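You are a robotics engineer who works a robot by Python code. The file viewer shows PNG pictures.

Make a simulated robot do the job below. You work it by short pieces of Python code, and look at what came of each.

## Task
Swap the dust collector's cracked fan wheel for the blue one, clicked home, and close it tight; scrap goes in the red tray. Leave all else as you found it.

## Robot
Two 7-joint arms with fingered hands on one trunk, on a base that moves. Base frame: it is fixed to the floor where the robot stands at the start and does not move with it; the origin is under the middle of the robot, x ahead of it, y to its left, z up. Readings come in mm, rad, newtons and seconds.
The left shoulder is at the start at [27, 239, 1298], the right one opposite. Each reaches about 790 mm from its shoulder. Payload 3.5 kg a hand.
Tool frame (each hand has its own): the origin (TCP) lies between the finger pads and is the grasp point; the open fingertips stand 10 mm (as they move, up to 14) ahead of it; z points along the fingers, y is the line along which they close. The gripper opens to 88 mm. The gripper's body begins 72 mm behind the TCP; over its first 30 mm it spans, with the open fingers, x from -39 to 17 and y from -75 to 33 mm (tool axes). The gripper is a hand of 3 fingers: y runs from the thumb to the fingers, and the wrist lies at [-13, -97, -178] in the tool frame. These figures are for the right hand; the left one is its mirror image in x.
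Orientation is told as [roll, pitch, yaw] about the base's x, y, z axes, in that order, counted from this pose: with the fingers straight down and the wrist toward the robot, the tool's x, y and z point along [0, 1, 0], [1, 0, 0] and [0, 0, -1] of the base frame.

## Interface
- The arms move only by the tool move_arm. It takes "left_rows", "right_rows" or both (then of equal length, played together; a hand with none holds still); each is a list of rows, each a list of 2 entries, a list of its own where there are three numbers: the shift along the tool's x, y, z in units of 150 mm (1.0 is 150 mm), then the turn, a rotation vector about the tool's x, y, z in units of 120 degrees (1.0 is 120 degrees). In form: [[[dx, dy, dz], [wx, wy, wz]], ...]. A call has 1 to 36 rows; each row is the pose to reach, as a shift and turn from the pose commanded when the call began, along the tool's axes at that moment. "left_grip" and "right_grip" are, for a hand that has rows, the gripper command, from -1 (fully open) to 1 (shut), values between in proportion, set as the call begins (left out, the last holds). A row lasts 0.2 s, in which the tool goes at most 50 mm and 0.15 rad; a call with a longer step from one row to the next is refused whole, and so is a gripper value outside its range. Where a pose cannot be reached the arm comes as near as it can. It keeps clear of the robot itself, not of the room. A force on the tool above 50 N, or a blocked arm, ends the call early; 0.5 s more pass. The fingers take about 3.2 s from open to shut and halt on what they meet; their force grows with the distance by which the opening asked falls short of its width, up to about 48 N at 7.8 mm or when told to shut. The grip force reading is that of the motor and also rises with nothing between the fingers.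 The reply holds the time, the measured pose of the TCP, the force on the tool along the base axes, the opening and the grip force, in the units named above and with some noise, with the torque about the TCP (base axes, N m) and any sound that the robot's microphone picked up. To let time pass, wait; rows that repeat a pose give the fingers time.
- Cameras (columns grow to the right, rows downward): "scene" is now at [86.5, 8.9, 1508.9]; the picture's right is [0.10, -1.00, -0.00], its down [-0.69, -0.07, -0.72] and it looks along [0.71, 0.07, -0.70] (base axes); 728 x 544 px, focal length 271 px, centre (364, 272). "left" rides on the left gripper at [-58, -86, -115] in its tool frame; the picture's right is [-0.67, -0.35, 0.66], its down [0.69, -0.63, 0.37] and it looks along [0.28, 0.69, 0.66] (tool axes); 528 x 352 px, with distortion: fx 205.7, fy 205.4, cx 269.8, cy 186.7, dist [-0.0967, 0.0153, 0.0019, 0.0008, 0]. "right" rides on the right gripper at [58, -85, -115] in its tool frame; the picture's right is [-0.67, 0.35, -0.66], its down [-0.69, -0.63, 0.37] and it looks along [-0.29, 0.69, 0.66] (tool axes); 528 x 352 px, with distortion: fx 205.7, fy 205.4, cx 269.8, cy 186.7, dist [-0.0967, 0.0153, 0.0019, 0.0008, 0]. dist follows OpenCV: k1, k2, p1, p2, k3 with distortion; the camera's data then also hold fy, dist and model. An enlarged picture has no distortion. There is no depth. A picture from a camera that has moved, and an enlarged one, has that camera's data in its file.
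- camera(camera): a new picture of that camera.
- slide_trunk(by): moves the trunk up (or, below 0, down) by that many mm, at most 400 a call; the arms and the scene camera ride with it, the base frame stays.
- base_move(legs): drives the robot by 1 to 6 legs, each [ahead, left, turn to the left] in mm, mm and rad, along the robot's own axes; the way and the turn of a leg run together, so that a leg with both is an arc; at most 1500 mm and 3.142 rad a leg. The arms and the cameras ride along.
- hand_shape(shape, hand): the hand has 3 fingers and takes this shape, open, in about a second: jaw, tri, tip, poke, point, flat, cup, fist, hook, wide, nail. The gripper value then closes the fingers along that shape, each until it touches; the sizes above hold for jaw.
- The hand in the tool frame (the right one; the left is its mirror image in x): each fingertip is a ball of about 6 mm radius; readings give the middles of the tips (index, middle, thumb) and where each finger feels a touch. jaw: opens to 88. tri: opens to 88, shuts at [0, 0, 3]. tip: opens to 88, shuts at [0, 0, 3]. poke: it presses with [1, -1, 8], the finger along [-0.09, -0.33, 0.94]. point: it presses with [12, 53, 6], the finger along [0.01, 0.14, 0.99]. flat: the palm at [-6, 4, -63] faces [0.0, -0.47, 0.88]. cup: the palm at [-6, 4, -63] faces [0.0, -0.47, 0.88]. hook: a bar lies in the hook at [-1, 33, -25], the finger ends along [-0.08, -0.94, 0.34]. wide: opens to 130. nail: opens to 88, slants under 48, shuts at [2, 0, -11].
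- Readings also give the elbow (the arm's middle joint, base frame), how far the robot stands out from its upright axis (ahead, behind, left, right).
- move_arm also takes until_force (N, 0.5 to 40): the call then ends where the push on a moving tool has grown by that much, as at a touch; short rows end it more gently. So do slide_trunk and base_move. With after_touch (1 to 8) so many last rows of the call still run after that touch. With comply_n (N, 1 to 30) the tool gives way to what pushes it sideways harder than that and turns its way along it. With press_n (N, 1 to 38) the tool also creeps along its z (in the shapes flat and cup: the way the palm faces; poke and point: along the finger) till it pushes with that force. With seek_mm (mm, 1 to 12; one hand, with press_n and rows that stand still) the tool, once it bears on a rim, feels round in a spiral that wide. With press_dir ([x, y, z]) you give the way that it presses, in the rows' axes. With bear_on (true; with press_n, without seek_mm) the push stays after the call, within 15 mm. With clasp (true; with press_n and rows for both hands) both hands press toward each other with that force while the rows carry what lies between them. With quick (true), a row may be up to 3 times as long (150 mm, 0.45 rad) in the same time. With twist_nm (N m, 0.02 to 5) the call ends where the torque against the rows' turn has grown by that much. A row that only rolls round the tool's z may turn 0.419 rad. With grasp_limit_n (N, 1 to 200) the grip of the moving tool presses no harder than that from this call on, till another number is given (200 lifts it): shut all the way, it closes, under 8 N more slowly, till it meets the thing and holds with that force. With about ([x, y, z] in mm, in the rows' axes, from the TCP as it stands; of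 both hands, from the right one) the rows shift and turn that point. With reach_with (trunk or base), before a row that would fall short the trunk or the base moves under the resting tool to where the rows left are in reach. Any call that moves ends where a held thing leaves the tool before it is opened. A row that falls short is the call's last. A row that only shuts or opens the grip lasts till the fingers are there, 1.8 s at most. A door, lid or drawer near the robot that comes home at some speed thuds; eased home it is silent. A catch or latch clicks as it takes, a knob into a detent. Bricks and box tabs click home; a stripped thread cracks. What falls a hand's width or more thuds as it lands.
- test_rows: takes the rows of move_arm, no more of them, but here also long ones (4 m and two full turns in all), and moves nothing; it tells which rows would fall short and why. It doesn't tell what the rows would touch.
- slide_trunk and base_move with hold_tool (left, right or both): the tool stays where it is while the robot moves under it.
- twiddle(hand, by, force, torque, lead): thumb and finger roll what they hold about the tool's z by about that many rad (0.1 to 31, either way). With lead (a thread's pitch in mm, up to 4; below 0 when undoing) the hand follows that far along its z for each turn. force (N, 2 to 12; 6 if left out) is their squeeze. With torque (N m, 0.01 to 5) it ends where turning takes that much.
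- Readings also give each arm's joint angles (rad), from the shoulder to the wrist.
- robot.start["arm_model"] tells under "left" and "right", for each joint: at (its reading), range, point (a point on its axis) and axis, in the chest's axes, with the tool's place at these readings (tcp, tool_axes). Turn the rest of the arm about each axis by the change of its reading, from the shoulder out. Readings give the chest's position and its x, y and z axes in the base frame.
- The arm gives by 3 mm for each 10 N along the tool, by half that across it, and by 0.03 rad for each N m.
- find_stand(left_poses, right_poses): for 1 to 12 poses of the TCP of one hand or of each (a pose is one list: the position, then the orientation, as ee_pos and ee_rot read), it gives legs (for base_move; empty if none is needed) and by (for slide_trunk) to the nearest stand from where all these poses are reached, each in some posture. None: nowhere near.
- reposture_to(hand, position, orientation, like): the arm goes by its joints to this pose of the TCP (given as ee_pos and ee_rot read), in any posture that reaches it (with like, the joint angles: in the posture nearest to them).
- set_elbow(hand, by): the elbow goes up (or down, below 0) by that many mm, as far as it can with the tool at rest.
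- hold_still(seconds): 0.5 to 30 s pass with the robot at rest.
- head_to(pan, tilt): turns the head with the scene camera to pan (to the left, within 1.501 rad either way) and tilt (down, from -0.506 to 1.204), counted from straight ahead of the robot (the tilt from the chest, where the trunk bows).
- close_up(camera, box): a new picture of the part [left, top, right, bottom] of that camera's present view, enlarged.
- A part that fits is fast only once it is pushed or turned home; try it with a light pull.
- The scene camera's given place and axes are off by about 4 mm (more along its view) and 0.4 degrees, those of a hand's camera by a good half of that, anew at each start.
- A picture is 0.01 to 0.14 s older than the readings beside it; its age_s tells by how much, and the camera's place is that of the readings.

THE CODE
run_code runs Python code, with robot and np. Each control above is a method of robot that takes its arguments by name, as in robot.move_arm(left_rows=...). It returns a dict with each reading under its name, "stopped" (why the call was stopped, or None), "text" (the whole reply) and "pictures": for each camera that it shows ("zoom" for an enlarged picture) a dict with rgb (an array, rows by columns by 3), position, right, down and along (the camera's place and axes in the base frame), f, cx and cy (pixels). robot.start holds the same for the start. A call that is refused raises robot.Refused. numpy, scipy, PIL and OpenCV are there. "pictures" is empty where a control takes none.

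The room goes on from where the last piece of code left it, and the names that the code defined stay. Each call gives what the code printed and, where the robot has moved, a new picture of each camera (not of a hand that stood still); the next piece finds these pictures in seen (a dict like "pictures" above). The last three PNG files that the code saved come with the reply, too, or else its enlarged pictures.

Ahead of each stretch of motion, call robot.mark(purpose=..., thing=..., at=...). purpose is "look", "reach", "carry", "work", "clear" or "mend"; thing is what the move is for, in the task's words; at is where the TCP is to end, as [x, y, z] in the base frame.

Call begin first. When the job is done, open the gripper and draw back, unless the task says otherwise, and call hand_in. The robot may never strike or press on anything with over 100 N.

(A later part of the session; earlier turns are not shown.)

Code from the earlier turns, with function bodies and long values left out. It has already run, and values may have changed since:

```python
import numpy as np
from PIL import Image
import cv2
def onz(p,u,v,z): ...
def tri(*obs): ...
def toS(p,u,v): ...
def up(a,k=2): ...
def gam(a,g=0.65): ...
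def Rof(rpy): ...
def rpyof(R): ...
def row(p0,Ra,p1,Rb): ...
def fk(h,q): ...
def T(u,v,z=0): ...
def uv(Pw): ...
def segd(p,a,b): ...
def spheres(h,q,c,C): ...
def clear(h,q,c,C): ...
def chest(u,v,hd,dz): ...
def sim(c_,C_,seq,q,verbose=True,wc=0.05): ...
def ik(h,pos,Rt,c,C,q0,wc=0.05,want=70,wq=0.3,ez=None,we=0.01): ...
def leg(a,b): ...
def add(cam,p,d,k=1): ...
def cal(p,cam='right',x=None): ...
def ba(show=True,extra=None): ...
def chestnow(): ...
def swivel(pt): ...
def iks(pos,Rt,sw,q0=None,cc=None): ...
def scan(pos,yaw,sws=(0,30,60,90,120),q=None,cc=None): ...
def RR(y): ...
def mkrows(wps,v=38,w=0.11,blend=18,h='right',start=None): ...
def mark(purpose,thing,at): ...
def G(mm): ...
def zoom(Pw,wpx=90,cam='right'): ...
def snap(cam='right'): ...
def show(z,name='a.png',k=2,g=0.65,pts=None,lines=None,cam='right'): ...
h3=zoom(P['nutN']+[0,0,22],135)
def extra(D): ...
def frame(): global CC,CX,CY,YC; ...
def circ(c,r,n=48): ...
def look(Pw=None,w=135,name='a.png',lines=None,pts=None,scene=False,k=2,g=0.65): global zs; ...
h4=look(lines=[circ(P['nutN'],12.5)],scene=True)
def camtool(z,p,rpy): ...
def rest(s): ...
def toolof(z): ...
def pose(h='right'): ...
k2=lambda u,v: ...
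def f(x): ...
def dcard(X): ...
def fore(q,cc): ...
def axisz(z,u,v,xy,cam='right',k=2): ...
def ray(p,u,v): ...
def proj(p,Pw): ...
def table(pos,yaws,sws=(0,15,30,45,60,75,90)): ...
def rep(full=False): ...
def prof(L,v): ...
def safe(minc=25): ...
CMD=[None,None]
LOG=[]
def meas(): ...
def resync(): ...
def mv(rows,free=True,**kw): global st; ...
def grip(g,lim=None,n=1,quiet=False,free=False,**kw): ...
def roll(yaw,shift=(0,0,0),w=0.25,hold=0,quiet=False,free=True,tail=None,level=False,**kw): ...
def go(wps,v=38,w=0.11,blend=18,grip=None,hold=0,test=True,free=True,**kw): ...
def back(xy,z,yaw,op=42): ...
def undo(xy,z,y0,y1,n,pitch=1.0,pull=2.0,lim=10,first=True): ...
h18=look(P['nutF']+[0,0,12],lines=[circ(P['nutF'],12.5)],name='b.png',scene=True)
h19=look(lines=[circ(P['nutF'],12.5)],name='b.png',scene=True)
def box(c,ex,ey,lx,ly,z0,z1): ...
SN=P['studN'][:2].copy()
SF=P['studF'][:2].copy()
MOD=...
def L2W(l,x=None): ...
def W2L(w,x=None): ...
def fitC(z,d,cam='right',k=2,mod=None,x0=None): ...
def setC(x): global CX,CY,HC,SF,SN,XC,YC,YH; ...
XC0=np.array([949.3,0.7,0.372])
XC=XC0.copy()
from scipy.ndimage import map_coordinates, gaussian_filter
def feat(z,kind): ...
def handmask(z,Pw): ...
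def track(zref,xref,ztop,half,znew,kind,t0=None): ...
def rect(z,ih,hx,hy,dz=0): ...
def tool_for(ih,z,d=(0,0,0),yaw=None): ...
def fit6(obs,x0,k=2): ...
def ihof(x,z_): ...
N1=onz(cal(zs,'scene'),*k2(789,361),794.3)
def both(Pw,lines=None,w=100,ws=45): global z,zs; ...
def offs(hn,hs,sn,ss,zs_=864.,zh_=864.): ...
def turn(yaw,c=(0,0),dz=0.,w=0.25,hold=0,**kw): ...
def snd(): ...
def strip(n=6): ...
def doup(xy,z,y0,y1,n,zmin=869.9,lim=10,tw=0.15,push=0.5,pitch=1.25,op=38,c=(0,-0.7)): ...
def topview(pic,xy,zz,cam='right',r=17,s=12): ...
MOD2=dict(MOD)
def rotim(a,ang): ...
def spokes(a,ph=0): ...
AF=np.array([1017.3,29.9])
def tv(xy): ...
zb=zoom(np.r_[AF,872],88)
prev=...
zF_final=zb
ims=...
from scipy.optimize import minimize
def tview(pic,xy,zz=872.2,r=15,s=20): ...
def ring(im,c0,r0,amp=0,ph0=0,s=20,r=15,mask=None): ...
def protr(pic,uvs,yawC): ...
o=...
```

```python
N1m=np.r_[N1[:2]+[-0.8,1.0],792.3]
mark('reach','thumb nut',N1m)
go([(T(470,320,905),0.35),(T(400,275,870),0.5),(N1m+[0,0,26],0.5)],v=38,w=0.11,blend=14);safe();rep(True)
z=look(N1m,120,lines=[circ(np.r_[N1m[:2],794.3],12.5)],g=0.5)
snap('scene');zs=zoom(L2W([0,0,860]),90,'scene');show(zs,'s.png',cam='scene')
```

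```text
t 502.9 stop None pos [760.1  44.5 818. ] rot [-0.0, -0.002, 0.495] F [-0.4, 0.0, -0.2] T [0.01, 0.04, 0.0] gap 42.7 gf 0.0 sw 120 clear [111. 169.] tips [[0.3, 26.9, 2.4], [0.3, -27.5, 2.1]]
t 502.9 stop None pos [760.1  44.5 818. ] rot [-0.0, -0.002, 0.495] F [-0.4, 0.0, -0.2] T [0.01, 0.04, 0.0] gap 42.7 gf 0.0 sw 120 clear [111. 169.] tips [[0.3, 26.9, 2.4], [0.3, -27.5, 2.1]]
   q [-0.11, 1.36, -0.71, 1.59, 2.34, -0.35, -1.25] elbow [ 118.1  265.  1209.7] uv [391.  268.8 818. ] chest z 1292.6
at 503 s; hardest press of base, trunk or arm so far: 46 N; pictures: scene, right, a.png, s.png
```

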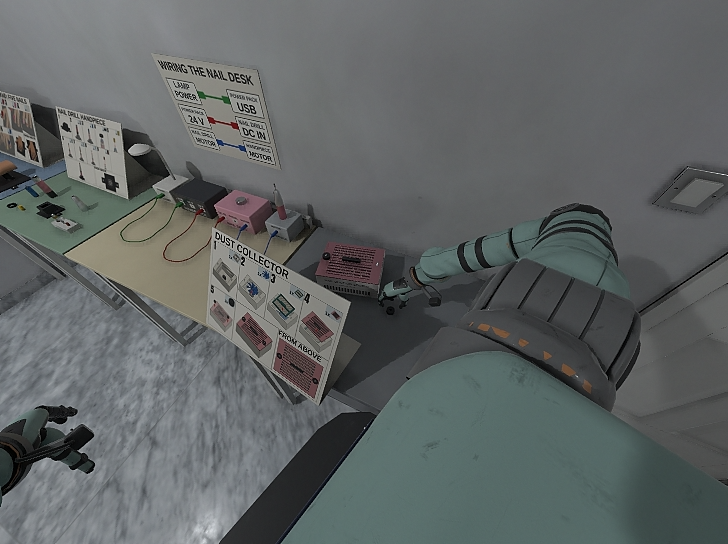

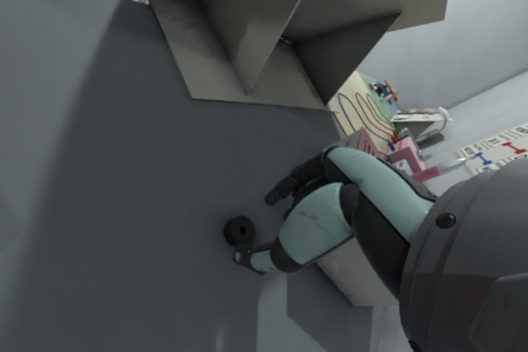

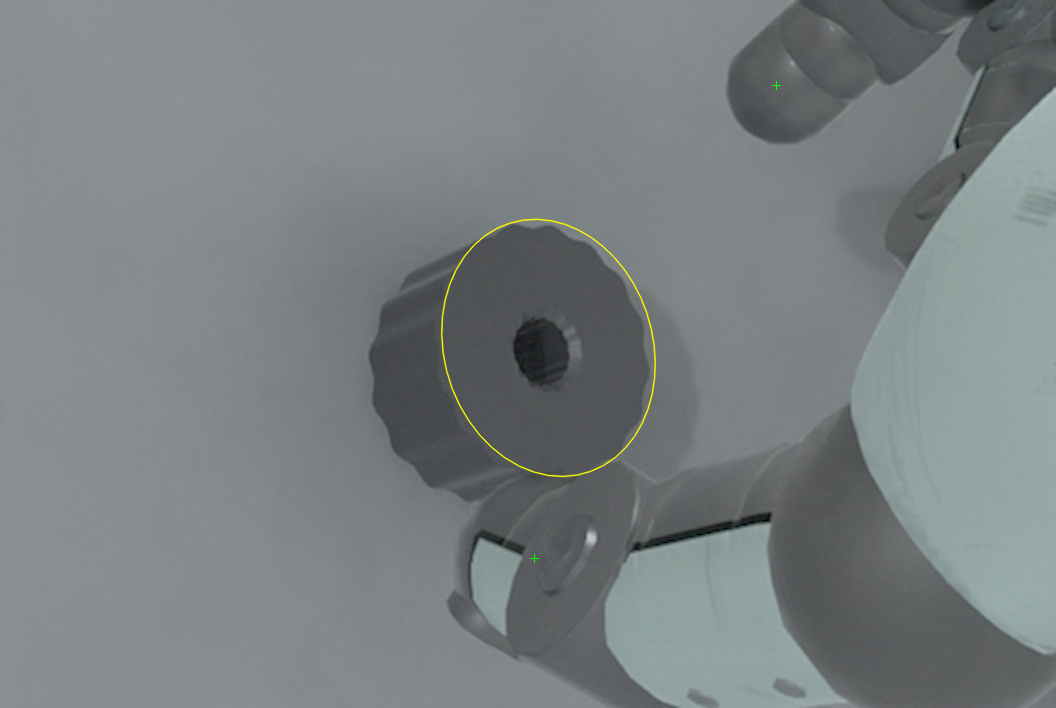

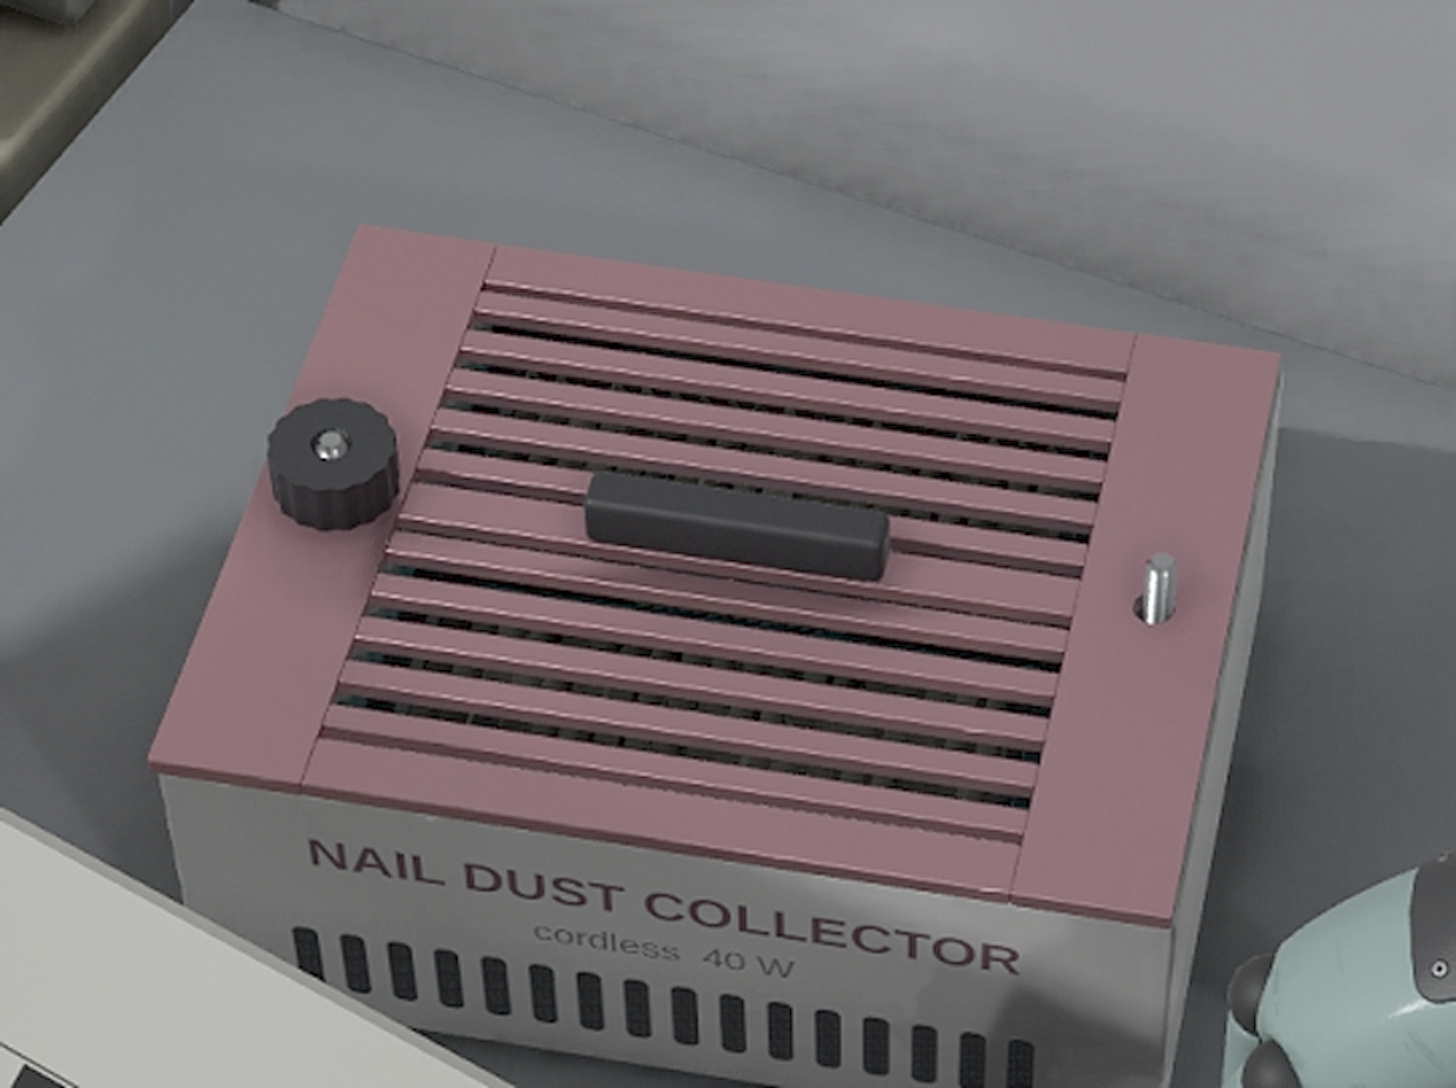

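```python
xs=fitC(zs,{'studF':(330,439),'studN':(1162.5,561),'hFL':(156,773),'hNL':(1173,928)},cam='scene',mod=MOD2)
print(onz(cal(zs,'scene'),*k2(330,439),873.5),onz(cal(zs,'scene'),*k2(1162.5,561),873.5))
setC(xs);print(SF,SN)
Nh=onz(cal(z),*k2(547,350),794.3);print(Nh,toolof(z)[0],CMD[0])
scan(CMD[0],0.5,(120,105,90,75,60,45))
table(np.r_[SN,872],[0.7,0.4,0.2,0.0,-0.2,-0.9,-1.42,-1.7],(45,60,75,90,105,120))
```

```text
scene [939.6  -5. ] 0.4027 [ 0.8  3.1 -1.9  1.1 -1.5 -3.3  2.4 -0.8]
[1016.2   26.7  873.5] [863.6 -37.8 873.5]
[1015.5   27.3] [863.7 -37.4]
[761.2  43.7 794.3] [760.1  44.5 818. ] [761.2  44.  818. ]
[392.1 269.5 818. ] 0.5
   sw 120 err 0.0 elbow [ 117.6  268.4 1209.2] clear [109.5 169.8] 22 [-0.09, 1.36, -0.73, 1.59, 2.34, -0.34, -1.26]
   sw 105 err 0.0 elbow [  90.4  245.8 1174.9] clear [109.5 169.8] 22 [-0.25, 1.21, -0.41, 1.58, 2.0, -0.54, -0.97]
   sw 90 err 0.0 elbow [  74.2  217.7 1138.3] clear [109.5 169.8] 22 [-0.32, 1.03, -0.17, 1.58, 1.83, -0.76, -0.85]
   sw 75 err 0.0 elbow [  70.1  185.6 1101.7] clear [109.5 169.8] 22 [-0.33, 0.85, 0.03, 1.58, 1.72, -0.98, -0.79]
   sw 60 err 0.0 elbow [  78.3  151.5 1067.3] clear [109.5 169.8] 22 [-0.31, 0.67, 0.21, 1.58, 1.64, -1.21, -0.76]
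   sw 45 err 0.0 elbow [  98.6  117.6 1037.6] clear [109.5 169.8] 22 [-0.26, 0.5, 0.38, 1.58, 1.56, -1.43, -0.76]
[479.7 366.7 872. ] (45, 60, 75, 90, 105, 120)
 0.70  197 ( 1.8 -1.6 -0.9)  200 ( 2.0 -1.5 -1.0)  200 ( 2.1 -1.3 -1.0)  200 ( 2.3 -1.1 -1.1)  200 ( 2.6 -1.0 -1.3)  200 ( 2.8 -0.9 -1.4) wall 56 q4 1.06
 0.40  210 ( 1.6 -1.4 -0.7)  212 ( 1.8 -1.2 -0.7)  212 ( 1.9 -1.0 -0.7)  212 ( 2.1 -0.9 -0.8)  212 ( 2.3 -0.7 -1.0)  212 ( 2.7 -0.6 -1.2) wall 82 q4 1.25
 0.20  204 ( 1.5 -1.3 -0.4)  204 ( 1.6 -1.1 -0.4)  204 ( 1.7 -0.9 -0.5)  204 ( 1.8 -0.7 -0.5)  204 ( 2.1 -0.5 -0.6)  204 ( 2.4 -0.4 -0.9) wall 100 q4 1.36
 0.00  186 ( 1.3 -1.2 -0.2)  186 ( 1.4 -1.0 -0.2)  186 ( 1.5 -0.8 -0.1)  186 ( 1.5 -0.6 -0.1)  186 ( 1.6 -0.4 -0.1)  186 ( 1.8 -0.2 -0.2) wall 119 q4 1.45
-0.20  172 ( 1.1 -1.2  0.1)  172 ( 1.2 -1.0  0.2)  172 ( 1.2 -0.8  0.3)  172 ( 1.2 -0.6  0.4)  172 ( 1.1 -0.5  0.6)  172 ( 0.9 -0.3  0.9) wall 127 q4 1.53
-0.90  138 ( 0.6 -1.4  1.2)  138 ( 0.7 -1.3  1.3)  138 ( 0.7 -1.2  1.5)  138 ( 0.7 -1.1  1.7)  138 ( 0.7 -1.0  1.9)  138 ( 0.7 -0.9  2.1) wall 105 q4 1.66
-1.42  112 ( 0.6 -1.8  1.9)  114 ( 0.7 -1.7  2.1)  114 ( 0.8 -1.7  2.2)  114 ( 0.9 -1.6  2.4)  114 ( 1.0 -1.5  2.5)  114 ( 1.1 -1.3  2.6) wall 98 q4 1.6
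-1.70  106 ( 0.7 -2.0  2.2)  110 ( 0.9 -2.0  2.4)  110 ( 1.0 -1.9  2.5)  110 ( 1.1 -1.8  2.6)  110 ( 1.2 -1.6  2.7)  110 ( 1.3 -1.5  2.8) wall 100 q4 1.51
at 503 s; hardest press of base, trunk or arm so far: 46 N; pictures: none, as the robot has not moved
```

```python
st=robot.set_elbow(hand='right',by=-155);rep(True);safe()
z=look(N1m,120,lines=[circ(Nh,12.5)],g=0.5);resync();print(CMD[0])
go([(np.r_[Nh[:2]+0.8*np.array([np.cos(.5),np.sin(.5)]),792],0.5)],v=14,until_force=4);safe()
both(np.r_[Nh[:2],790],lines=[circ(Nh,12.5)],w=110)
```

```text
t 504.4 stop None pos [759.8  43.1 818.9] rot [0.001, -0.0, 0.494] F [-0.4, -0.1, -0.5] T [-0.02, -0.01, 0.0] gap 42.7 gf 0.1 sw 55 clear [112. 169.] tips [[0.3, 26.9, 2.4], [0.3, -27.5, 2.1]]
   q [-0.3, 0.61, 0.28, 1.58, 1.62, -1.29, -0.76] elbow [  79.2  139.3 1055.1] uv [390.5 270.1 818.9] chest z 1291.5
[759.5  43.  818.8]
t 506.0 stop None pos [762.9  45.8 792.1] rot [0.001, 0.005, 0.505] F [0.0, 0.5, -0.9] T [-0.03, -0.03, 0.03] gap 42.7 gf 0.1 sw 53 clear [101. 169.] tips [[0.3, 26.9, 2.4], [0.3, -27.5, 2.1]]
tool [762.9  45.8 792.1] [0.001, 0.005, 0.505] CMD [762.1  44.4 791.9]
at 506 s; hardest press of base, trunk or arm so far: 46 N; pictures: scene, right, a.png, s.png
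```

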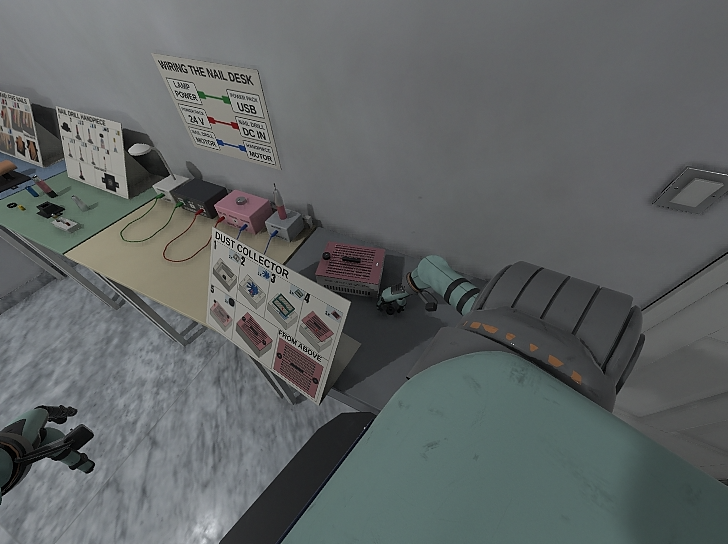

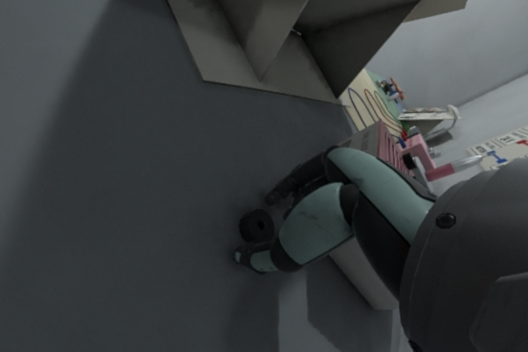

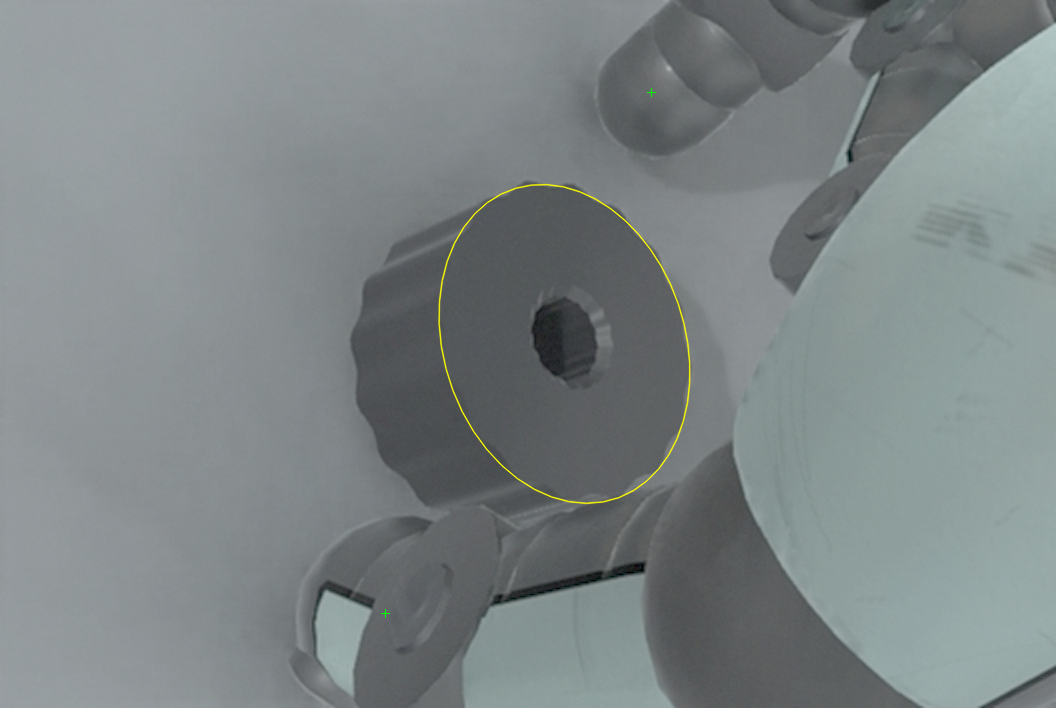

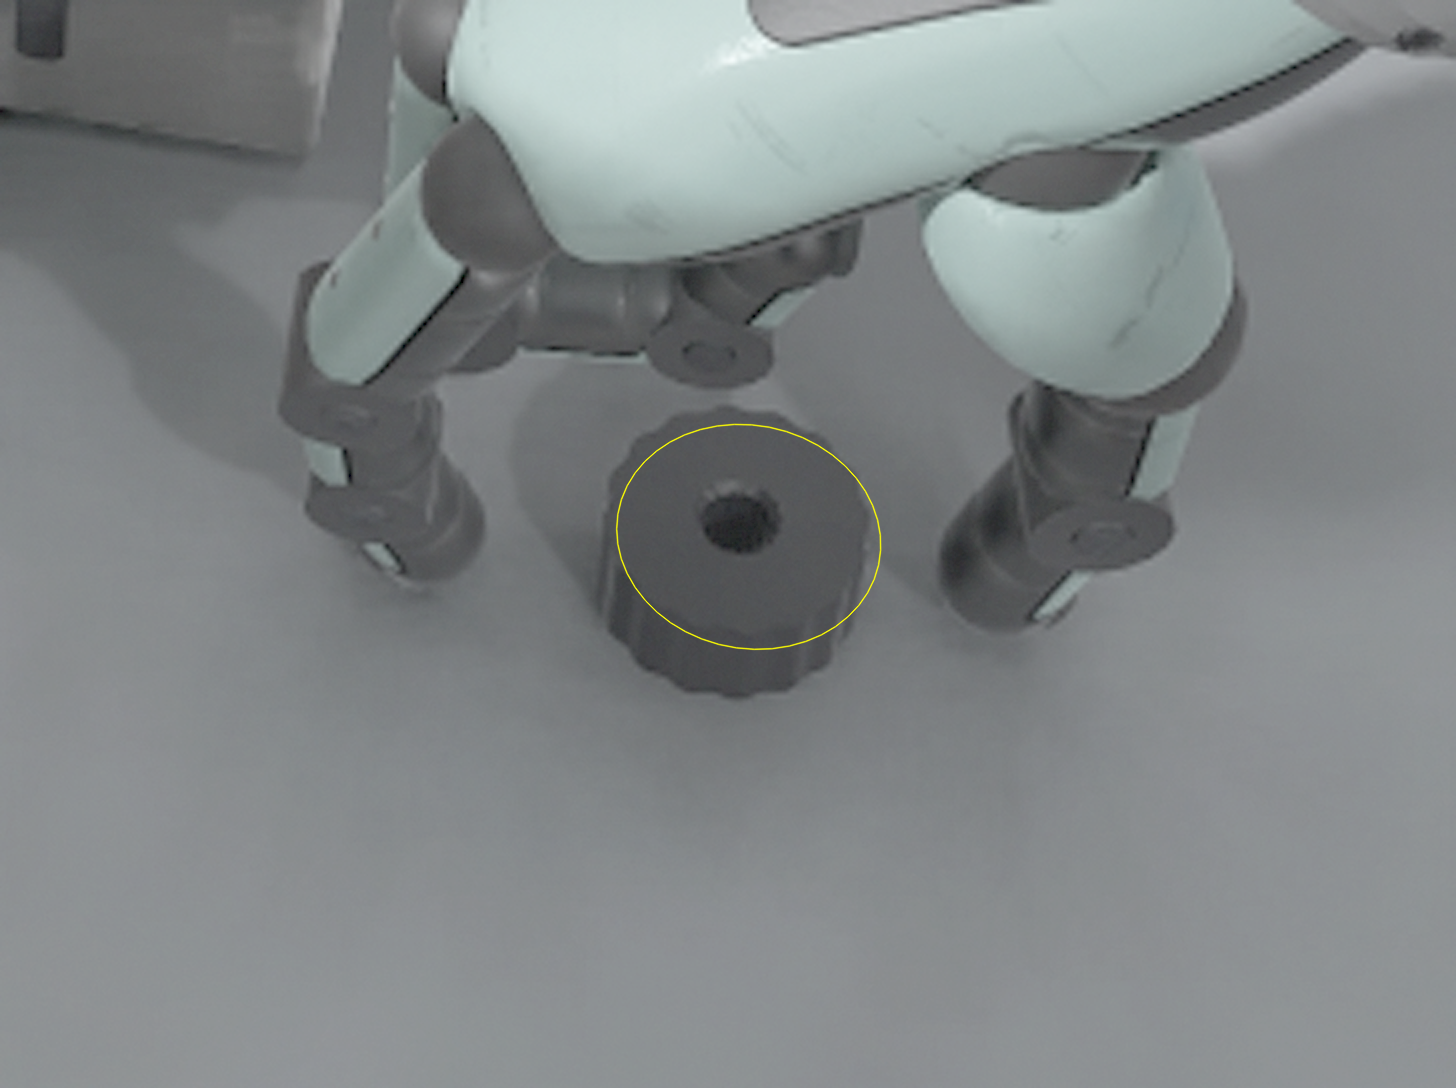

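```python
mv([[[-0.6/150,-0.8/150,0.3/150],[0,0,0]]]*2,free=False,right_grip=1,grasp_limit_n=10)
if st['right_gripper_force']<7: grip(1,quiet=True)
rep(True);safe()
both(np.r_[Nh[:2],790]);zNref=z
```

```text
t 507.7 stop None pos [762.7  44.1 791.4] rot [-0.002, 0.007, 0.505] F [-0.1, 0.2, -0.3] T [-0.03, 0.01, -0.01] gap 22.0 gf 10.1 sw 53 clear [102. 169.] tips [[1.5, 13.7, 3.4], [0.5, -18.6, 2.1]]
   q [-0.26, 0.57, 0.26, 1.48, 1.58, -1.26, -0.85] elbow [  97.1  132.5 1045.1] uv [393.5 269.6 791.4] chest z 1291.2
   > right_mean force: [0.01, -0.06, 0.03]
   > right_touch: [[1.0, 11.4, 2.9], -, [0.2, -13.3, 1.9]]
tool [762.7  44.1 791.4] [-0.002, 0.007, 0.505] CMD [761.7  43.4 791.6]
at 508 s; hardest press of base, trunk or arm so far: 46 N; pictures: scene, right, a.png, s.png
```

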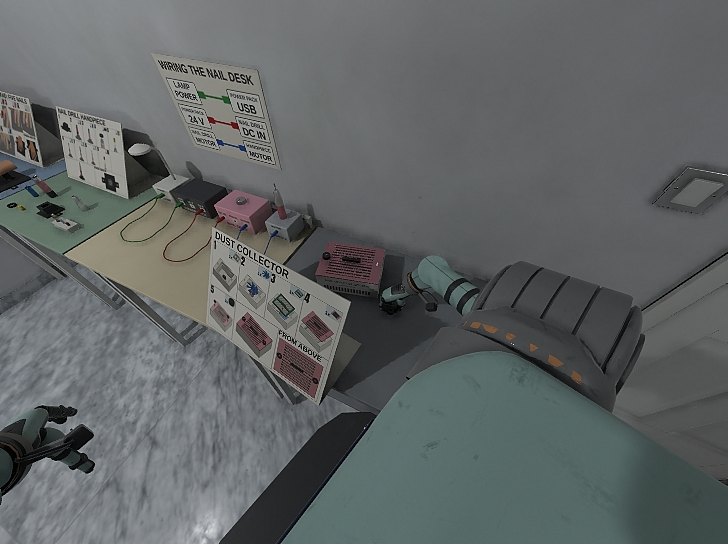

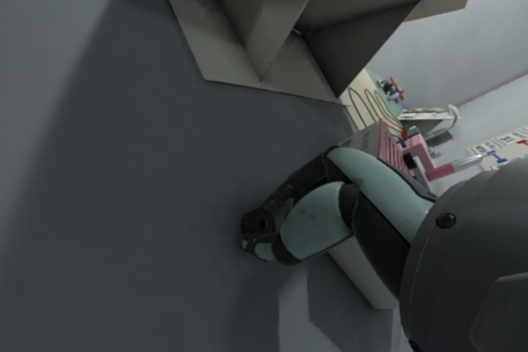

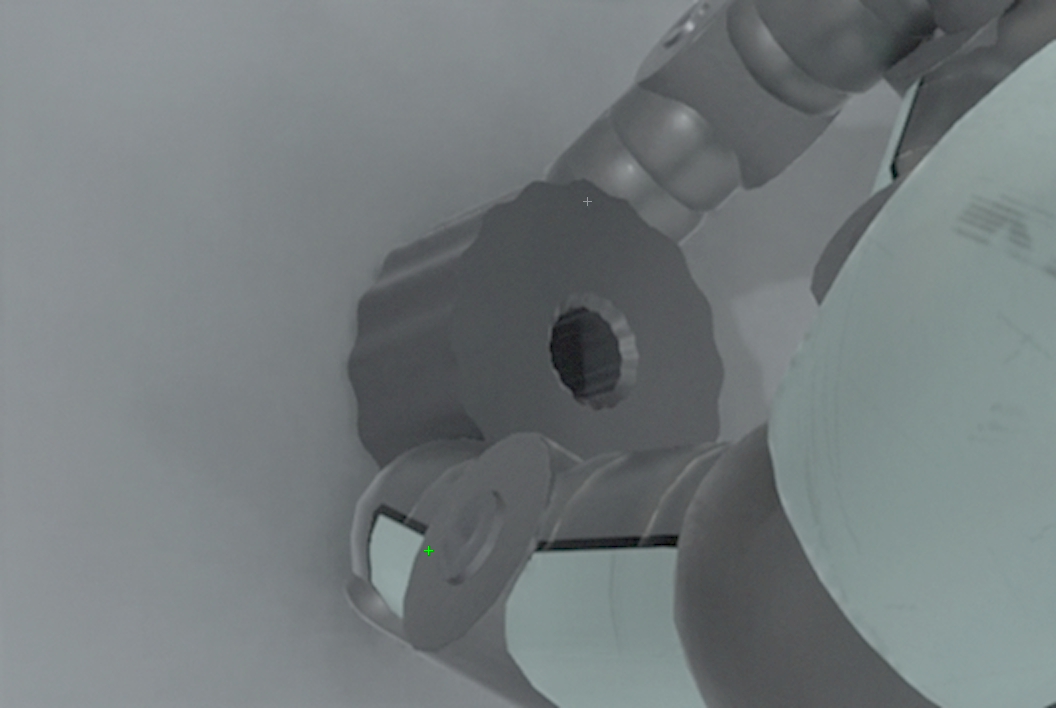

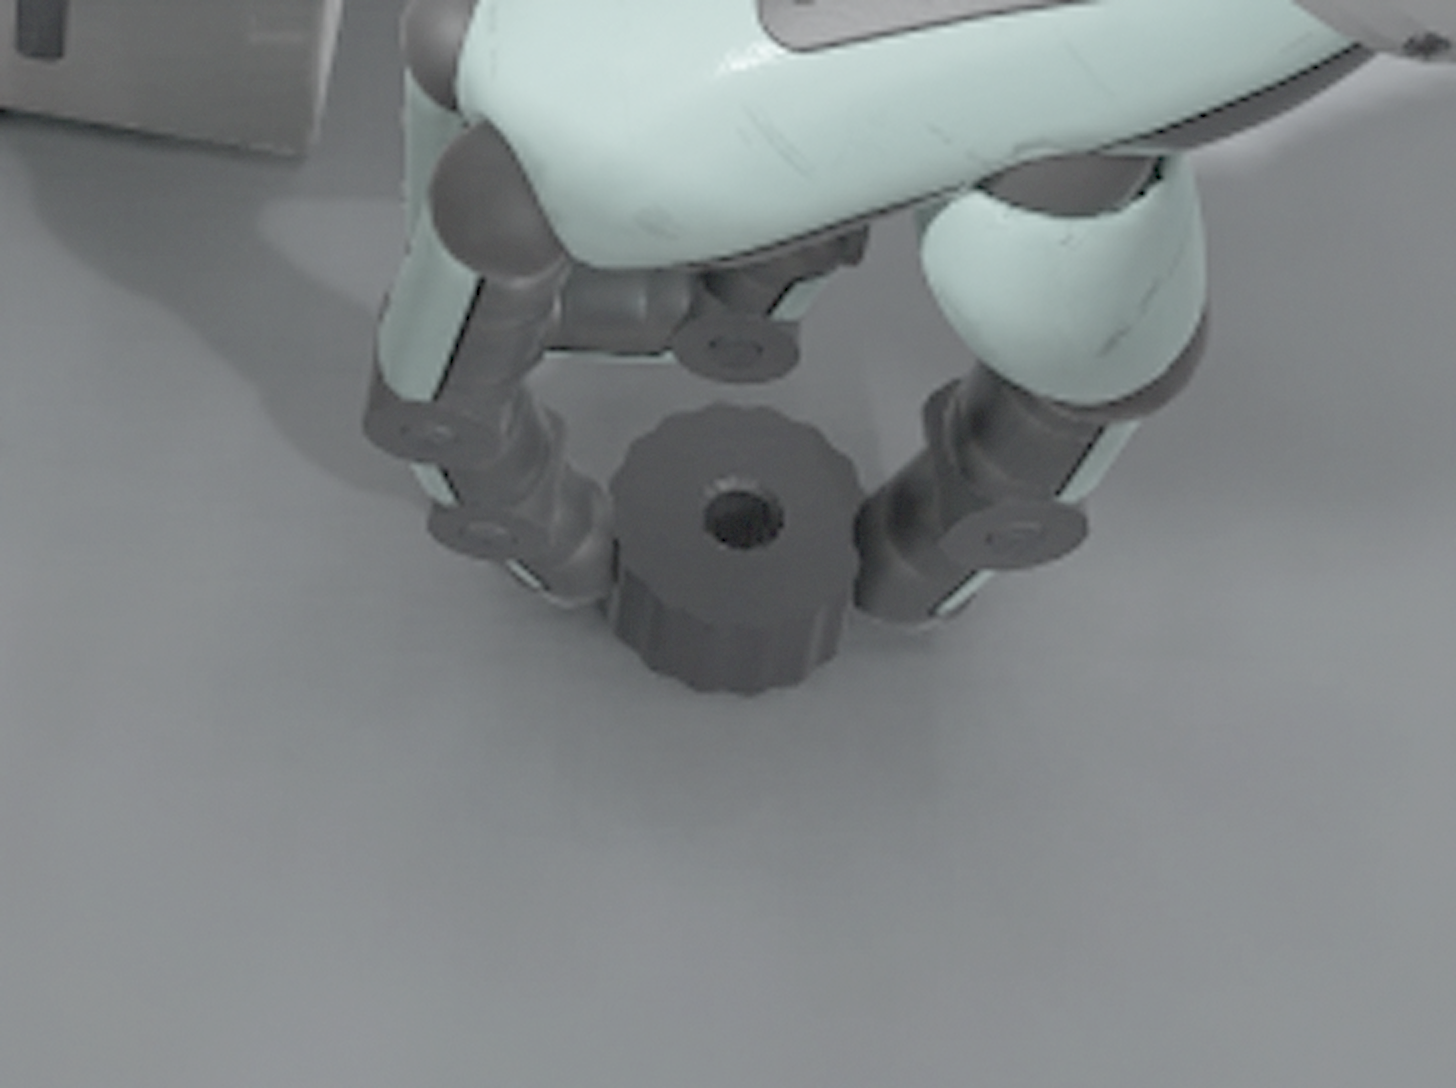

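```python
Nh=onz(cal(z),*k2(594,351),794.3);p_,R_=toolof(z);NT=R_.T@(Nh-p_);print(Nh,NT)
Rt_=Rof([0,0,0.7]);pt_=np.r_[SN,872.6+12+8]-Rt_@NT;print(pt_)
mark('carry','thumb nut',np.r_[pt_[:2],873])
go([(CMD[0]+[0,0,40],None),(CMD[0]+[8,-8,100],0.55),(pt_+[-35,28,16],0.66),(pt_+[-6,5,10],Rt_),(pt_,Rt_)],v=32,w=0.1,blend=10);safe()
both(np.r_[SN,878],lines=[circ(np.r_[SN,873.4],2),circ(np.r_[SN,859.8],3)])
```

```text
[762.5  42.3 794.3] [-1.5 -1.1 -2.9]
[863.6 -35.5 889.7]
t 510.0 stop None pos [865.3 -34.  891.4] rot [-0.001, 0.0, 0.704] F [-0.1, -0.3, 0.8] T [-0.03, 0.02, 0.02] gap 20.4 gf 9.8 sw 51 clear [206.  58.] tips [[-0.2, 13.6, 3.4], [0.1, -17.0, 2.2]]
   > right_touch: [[1.0, 11.2, 2.9], -, [0.3, -13.3, 1.5]]
tool [865.3 -34.  891.4] [-0.001, 0.0, 0.704] CMD [864.3 -35.2 890.3]
at 510 s; hardest press of base, trunk or arm so far: 46 N; pictures: scene, right, a.png, s.png
```

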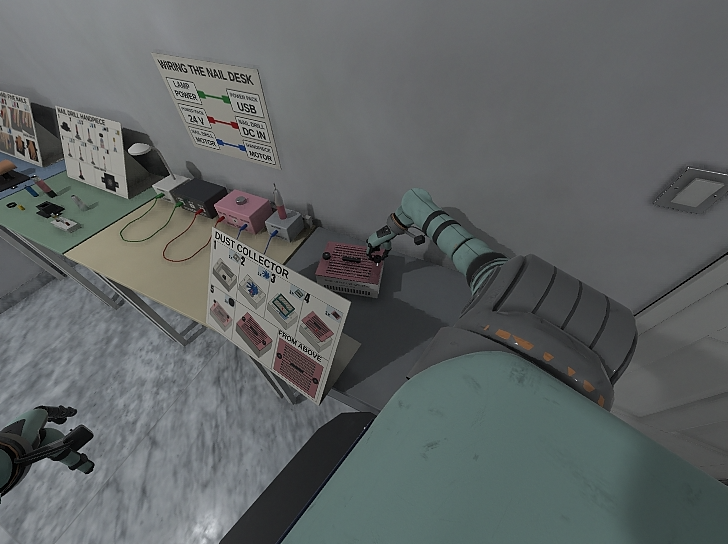

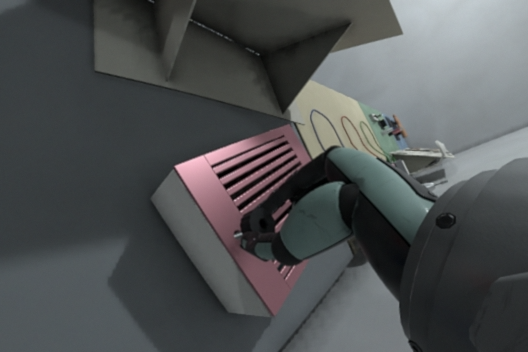

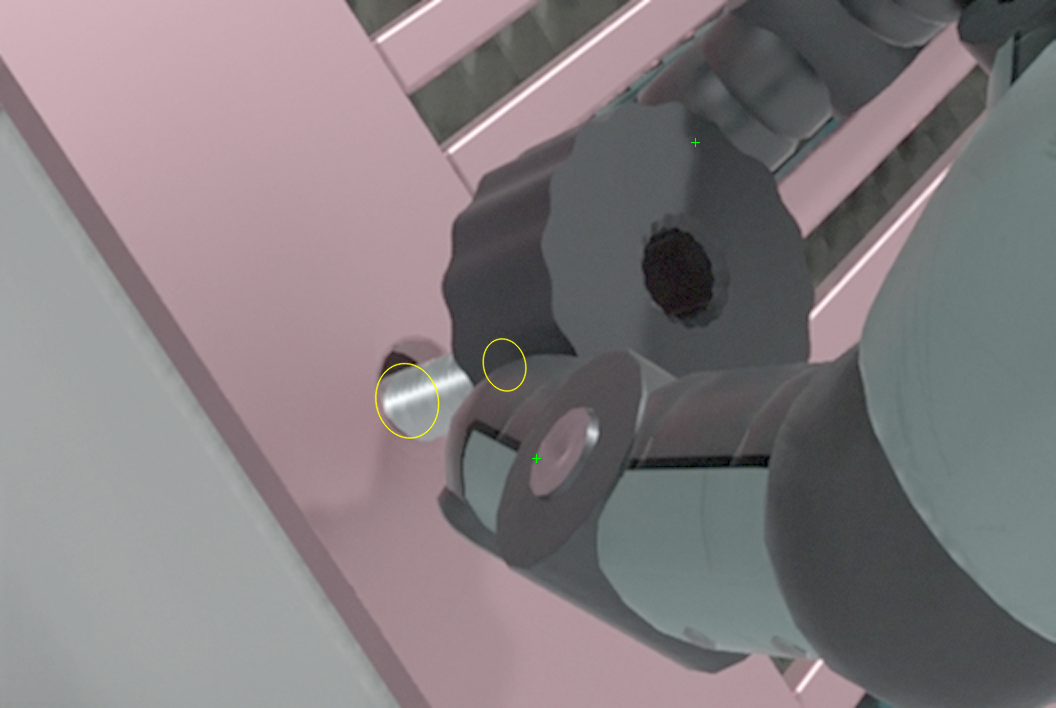

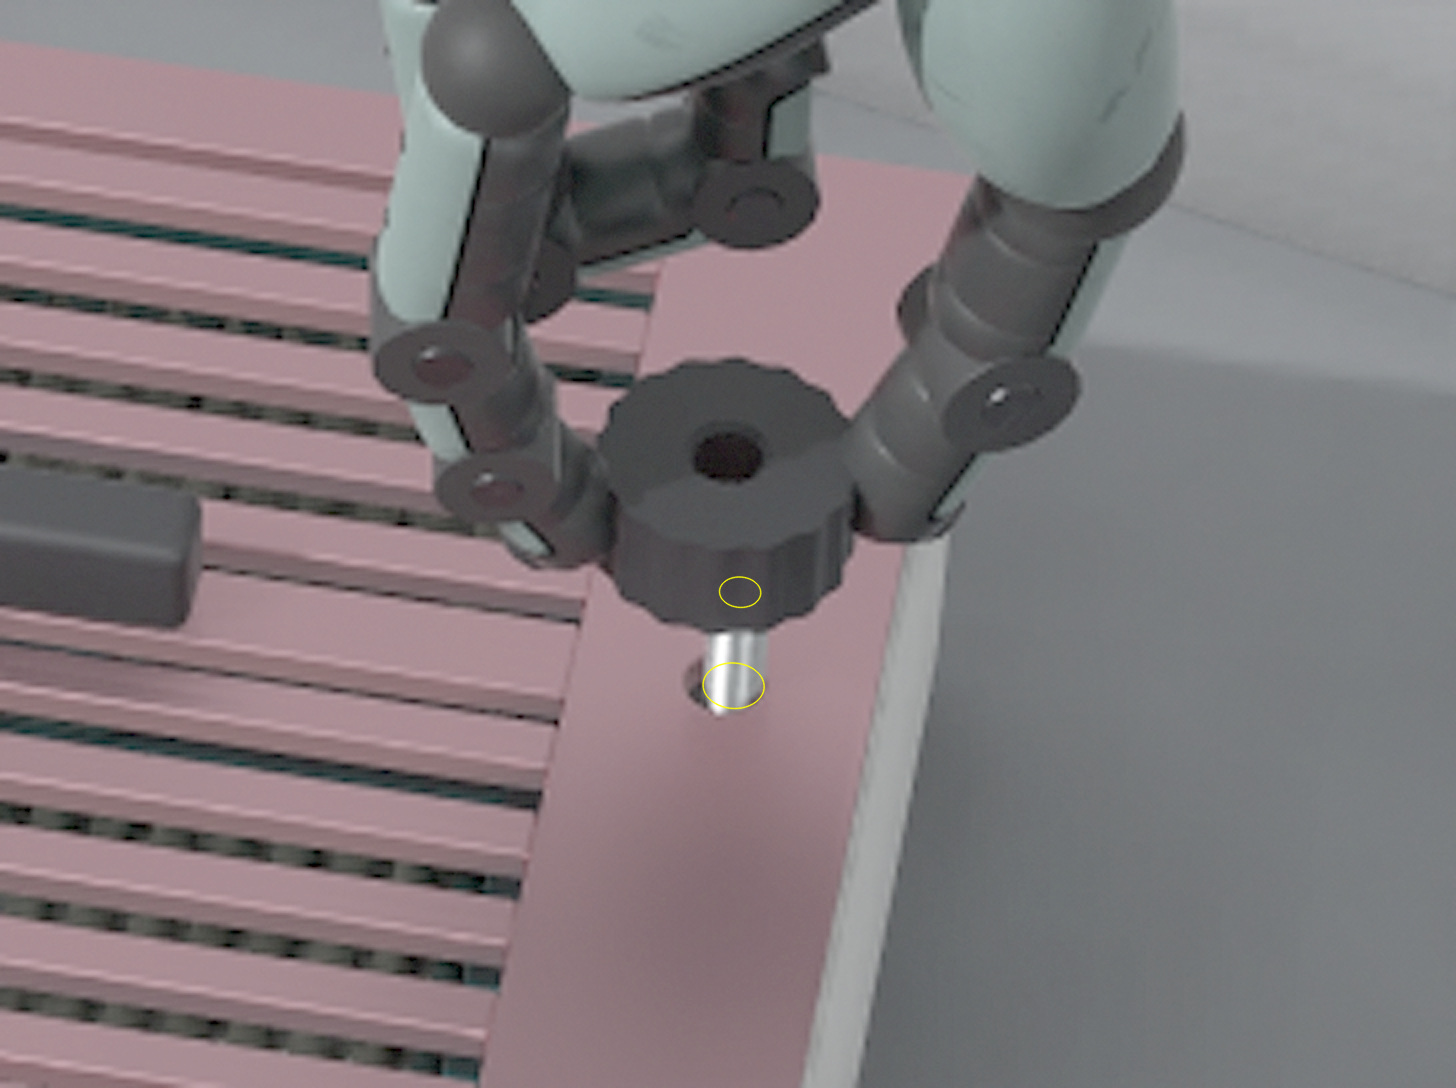

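```python
o=offs((686,271),(432.5,399),(729,452),(736.5,645),865.5,862.5)
print('CMD-based',(CMD[0]+CMD[1]@NT)[:2]-SN)
# part of the offset is this move's own landing error
o2=o-0.4*(toolof(z)[0]-CMD[0])[:2];print(o2)
p_=CMD[0]-np.r_[o2,0]
go([(np.r_[p_[:2],884.6],None)],v=3,until_force=2.5,free=False);safe()
both(np.r_[SN,876],lines=[circ(np.r_[SN,873.4],2),circ(np.r_[SN,859.8],3)])
```

```text
right [865.4 -35.5 894.3] [864.3 -37.9 862.5] n [-0.08, 1.0] off 2.37
scene [864.8 -35.3 894.3] [863.8 -37.5 865.5] n [0.87, 0.48] off 1.99
nut - stud [0.92, 2.45] in tool [-1.2 -0.9 -2.9]
CMD-based [0.7 0.3]
[0.5 2. ]
t 511.4 stop None pos [865.  -37.  883.9] rot [-0.004, -0.0, 0.703] F [-0.6, -0.5, 0.6] T [-0.04, 0.01, -0.02] gap 20.4 gf 10.5 sw 51 clear [206.  56.] tips [[-0.2, 13.6, 3.4], [0.1, -17.0, 2.2]]
   > right_touch: [[1.1, 10.3, 3.0], -, [0.1, -13.2, 1.2]]
tool [865.  -37.  883.9] [-0.004, -0.0, 0.703] CMD [863.8 -37.1 884.6]
at 511 s; hardest press of base, trunk or arm so far: 46 N; pictures: scene, right, a.png, s.png
```

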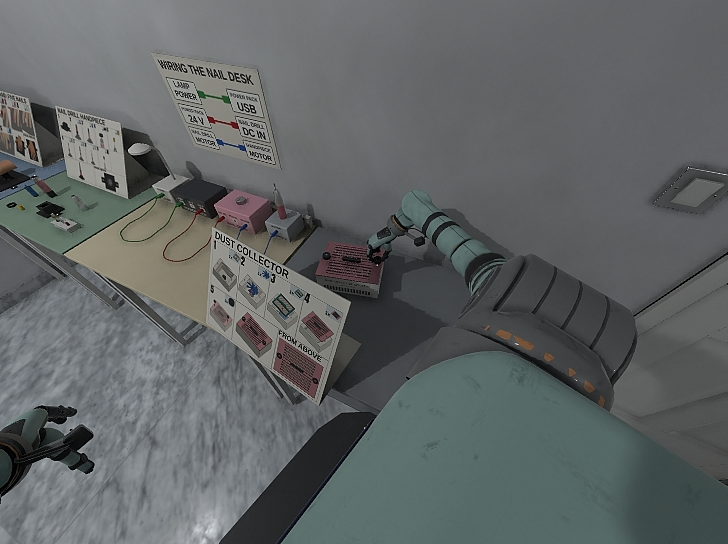

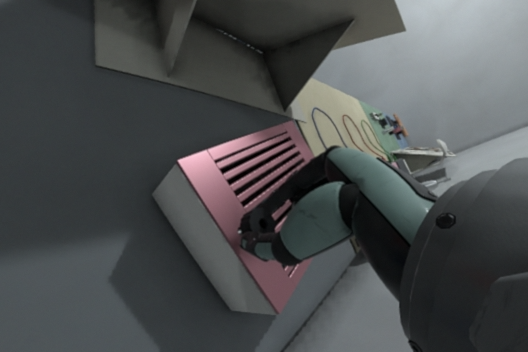

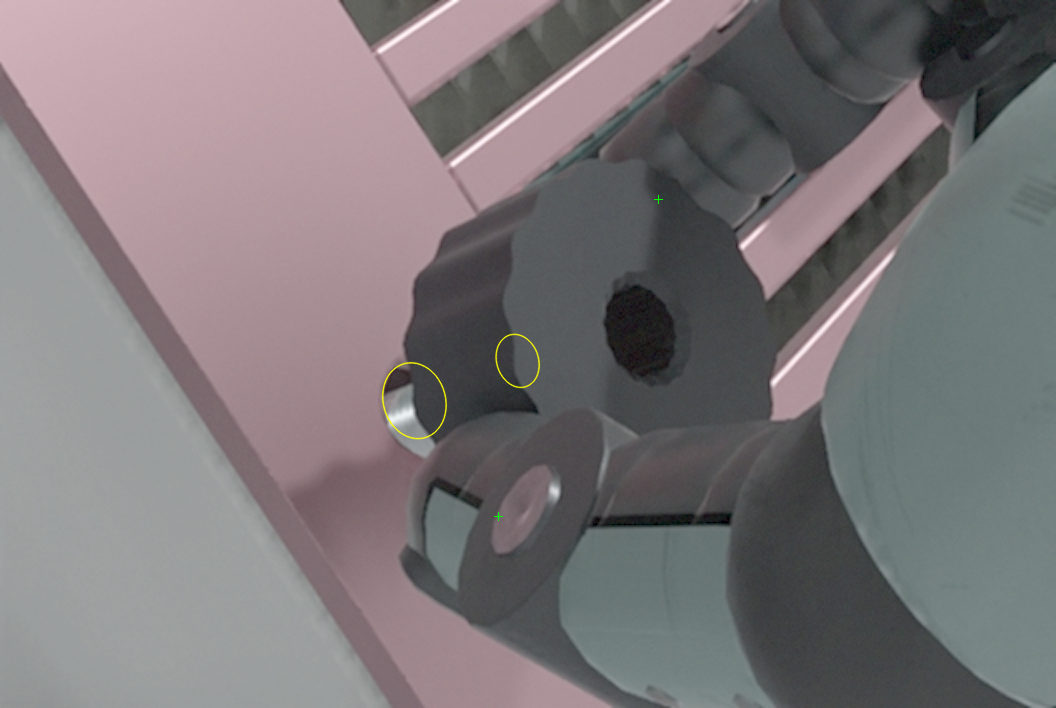

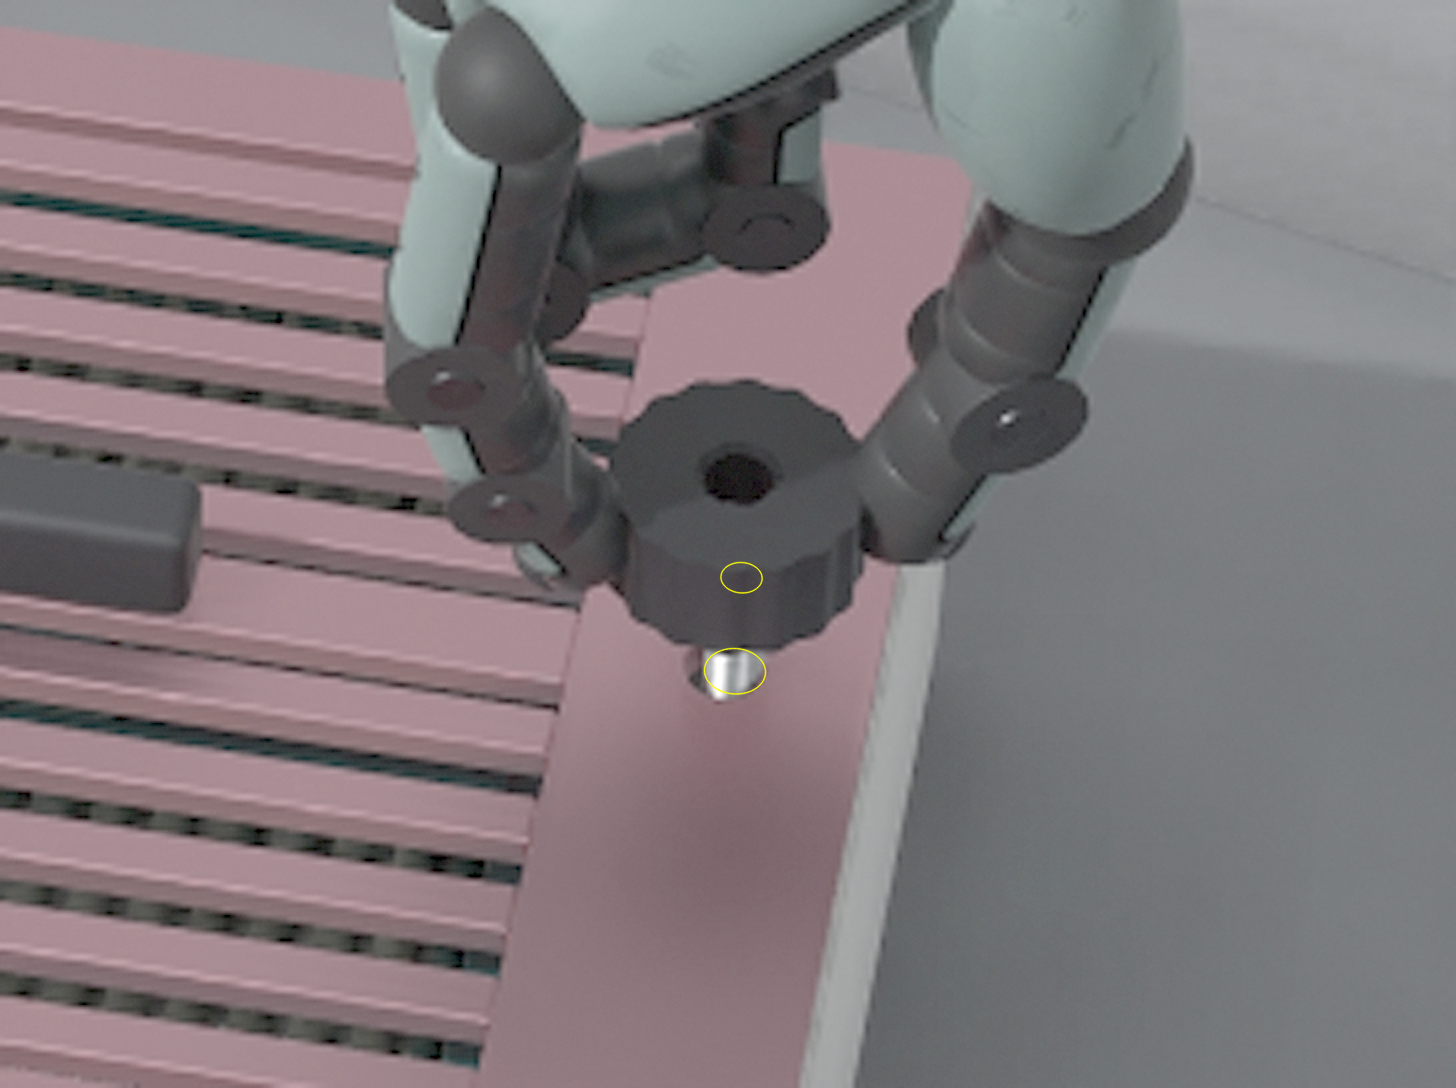

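```python
o=offs((647,328),(420,420),(740,474),(735,660),861.5,860)
p_=CMD[0]-np.r_[o*0.8,0]
go([(p_+[0,0,-1.5],None),(p_+[0,0,-12.8],None)],v=2.5,blend=0.5,until_force=2.5,free=False)
both(np.r_[SN,872],lines=[circ(np.r_[SN,873.4],2)])
```

```text
right [864.9 -38.4 886.8] [863.6 -39.  860. ] n [-0.09, 1.0] off 0.47
scene [865.  -37.9 886.8] [863.7 -37.2 861.5] n [0.87, 0.48] off 0.77
nut - stud [0.58, 0.53] in tool [-1.1 -1.  -2.9]
t 513.2 stop None pos [864.  -37.3 871.8] rot [-0.002, -0.0, 0.703] F [-1.4, -0.7, 0.2] T [-0.02, -0.01, 0.01] gap 20.4 gf 9.9 sw 50 clear [201.  56.] tips [[-0.2, 13.6, 3.4], [0.8, -16.8, 2.1]]
   > right_touch: [[0.2, 10.7, 2.6], -, [0.2, -13.2, 2.1]]
tool [864.  -37.3 871.8] [-0.002, -0.0, 0.703] CMD [863.3 -37.6 871.8]
at 513 s; hardest press of base, trunk or arm so far: 46 N; pictures: scene, right, a.png, s.png
```

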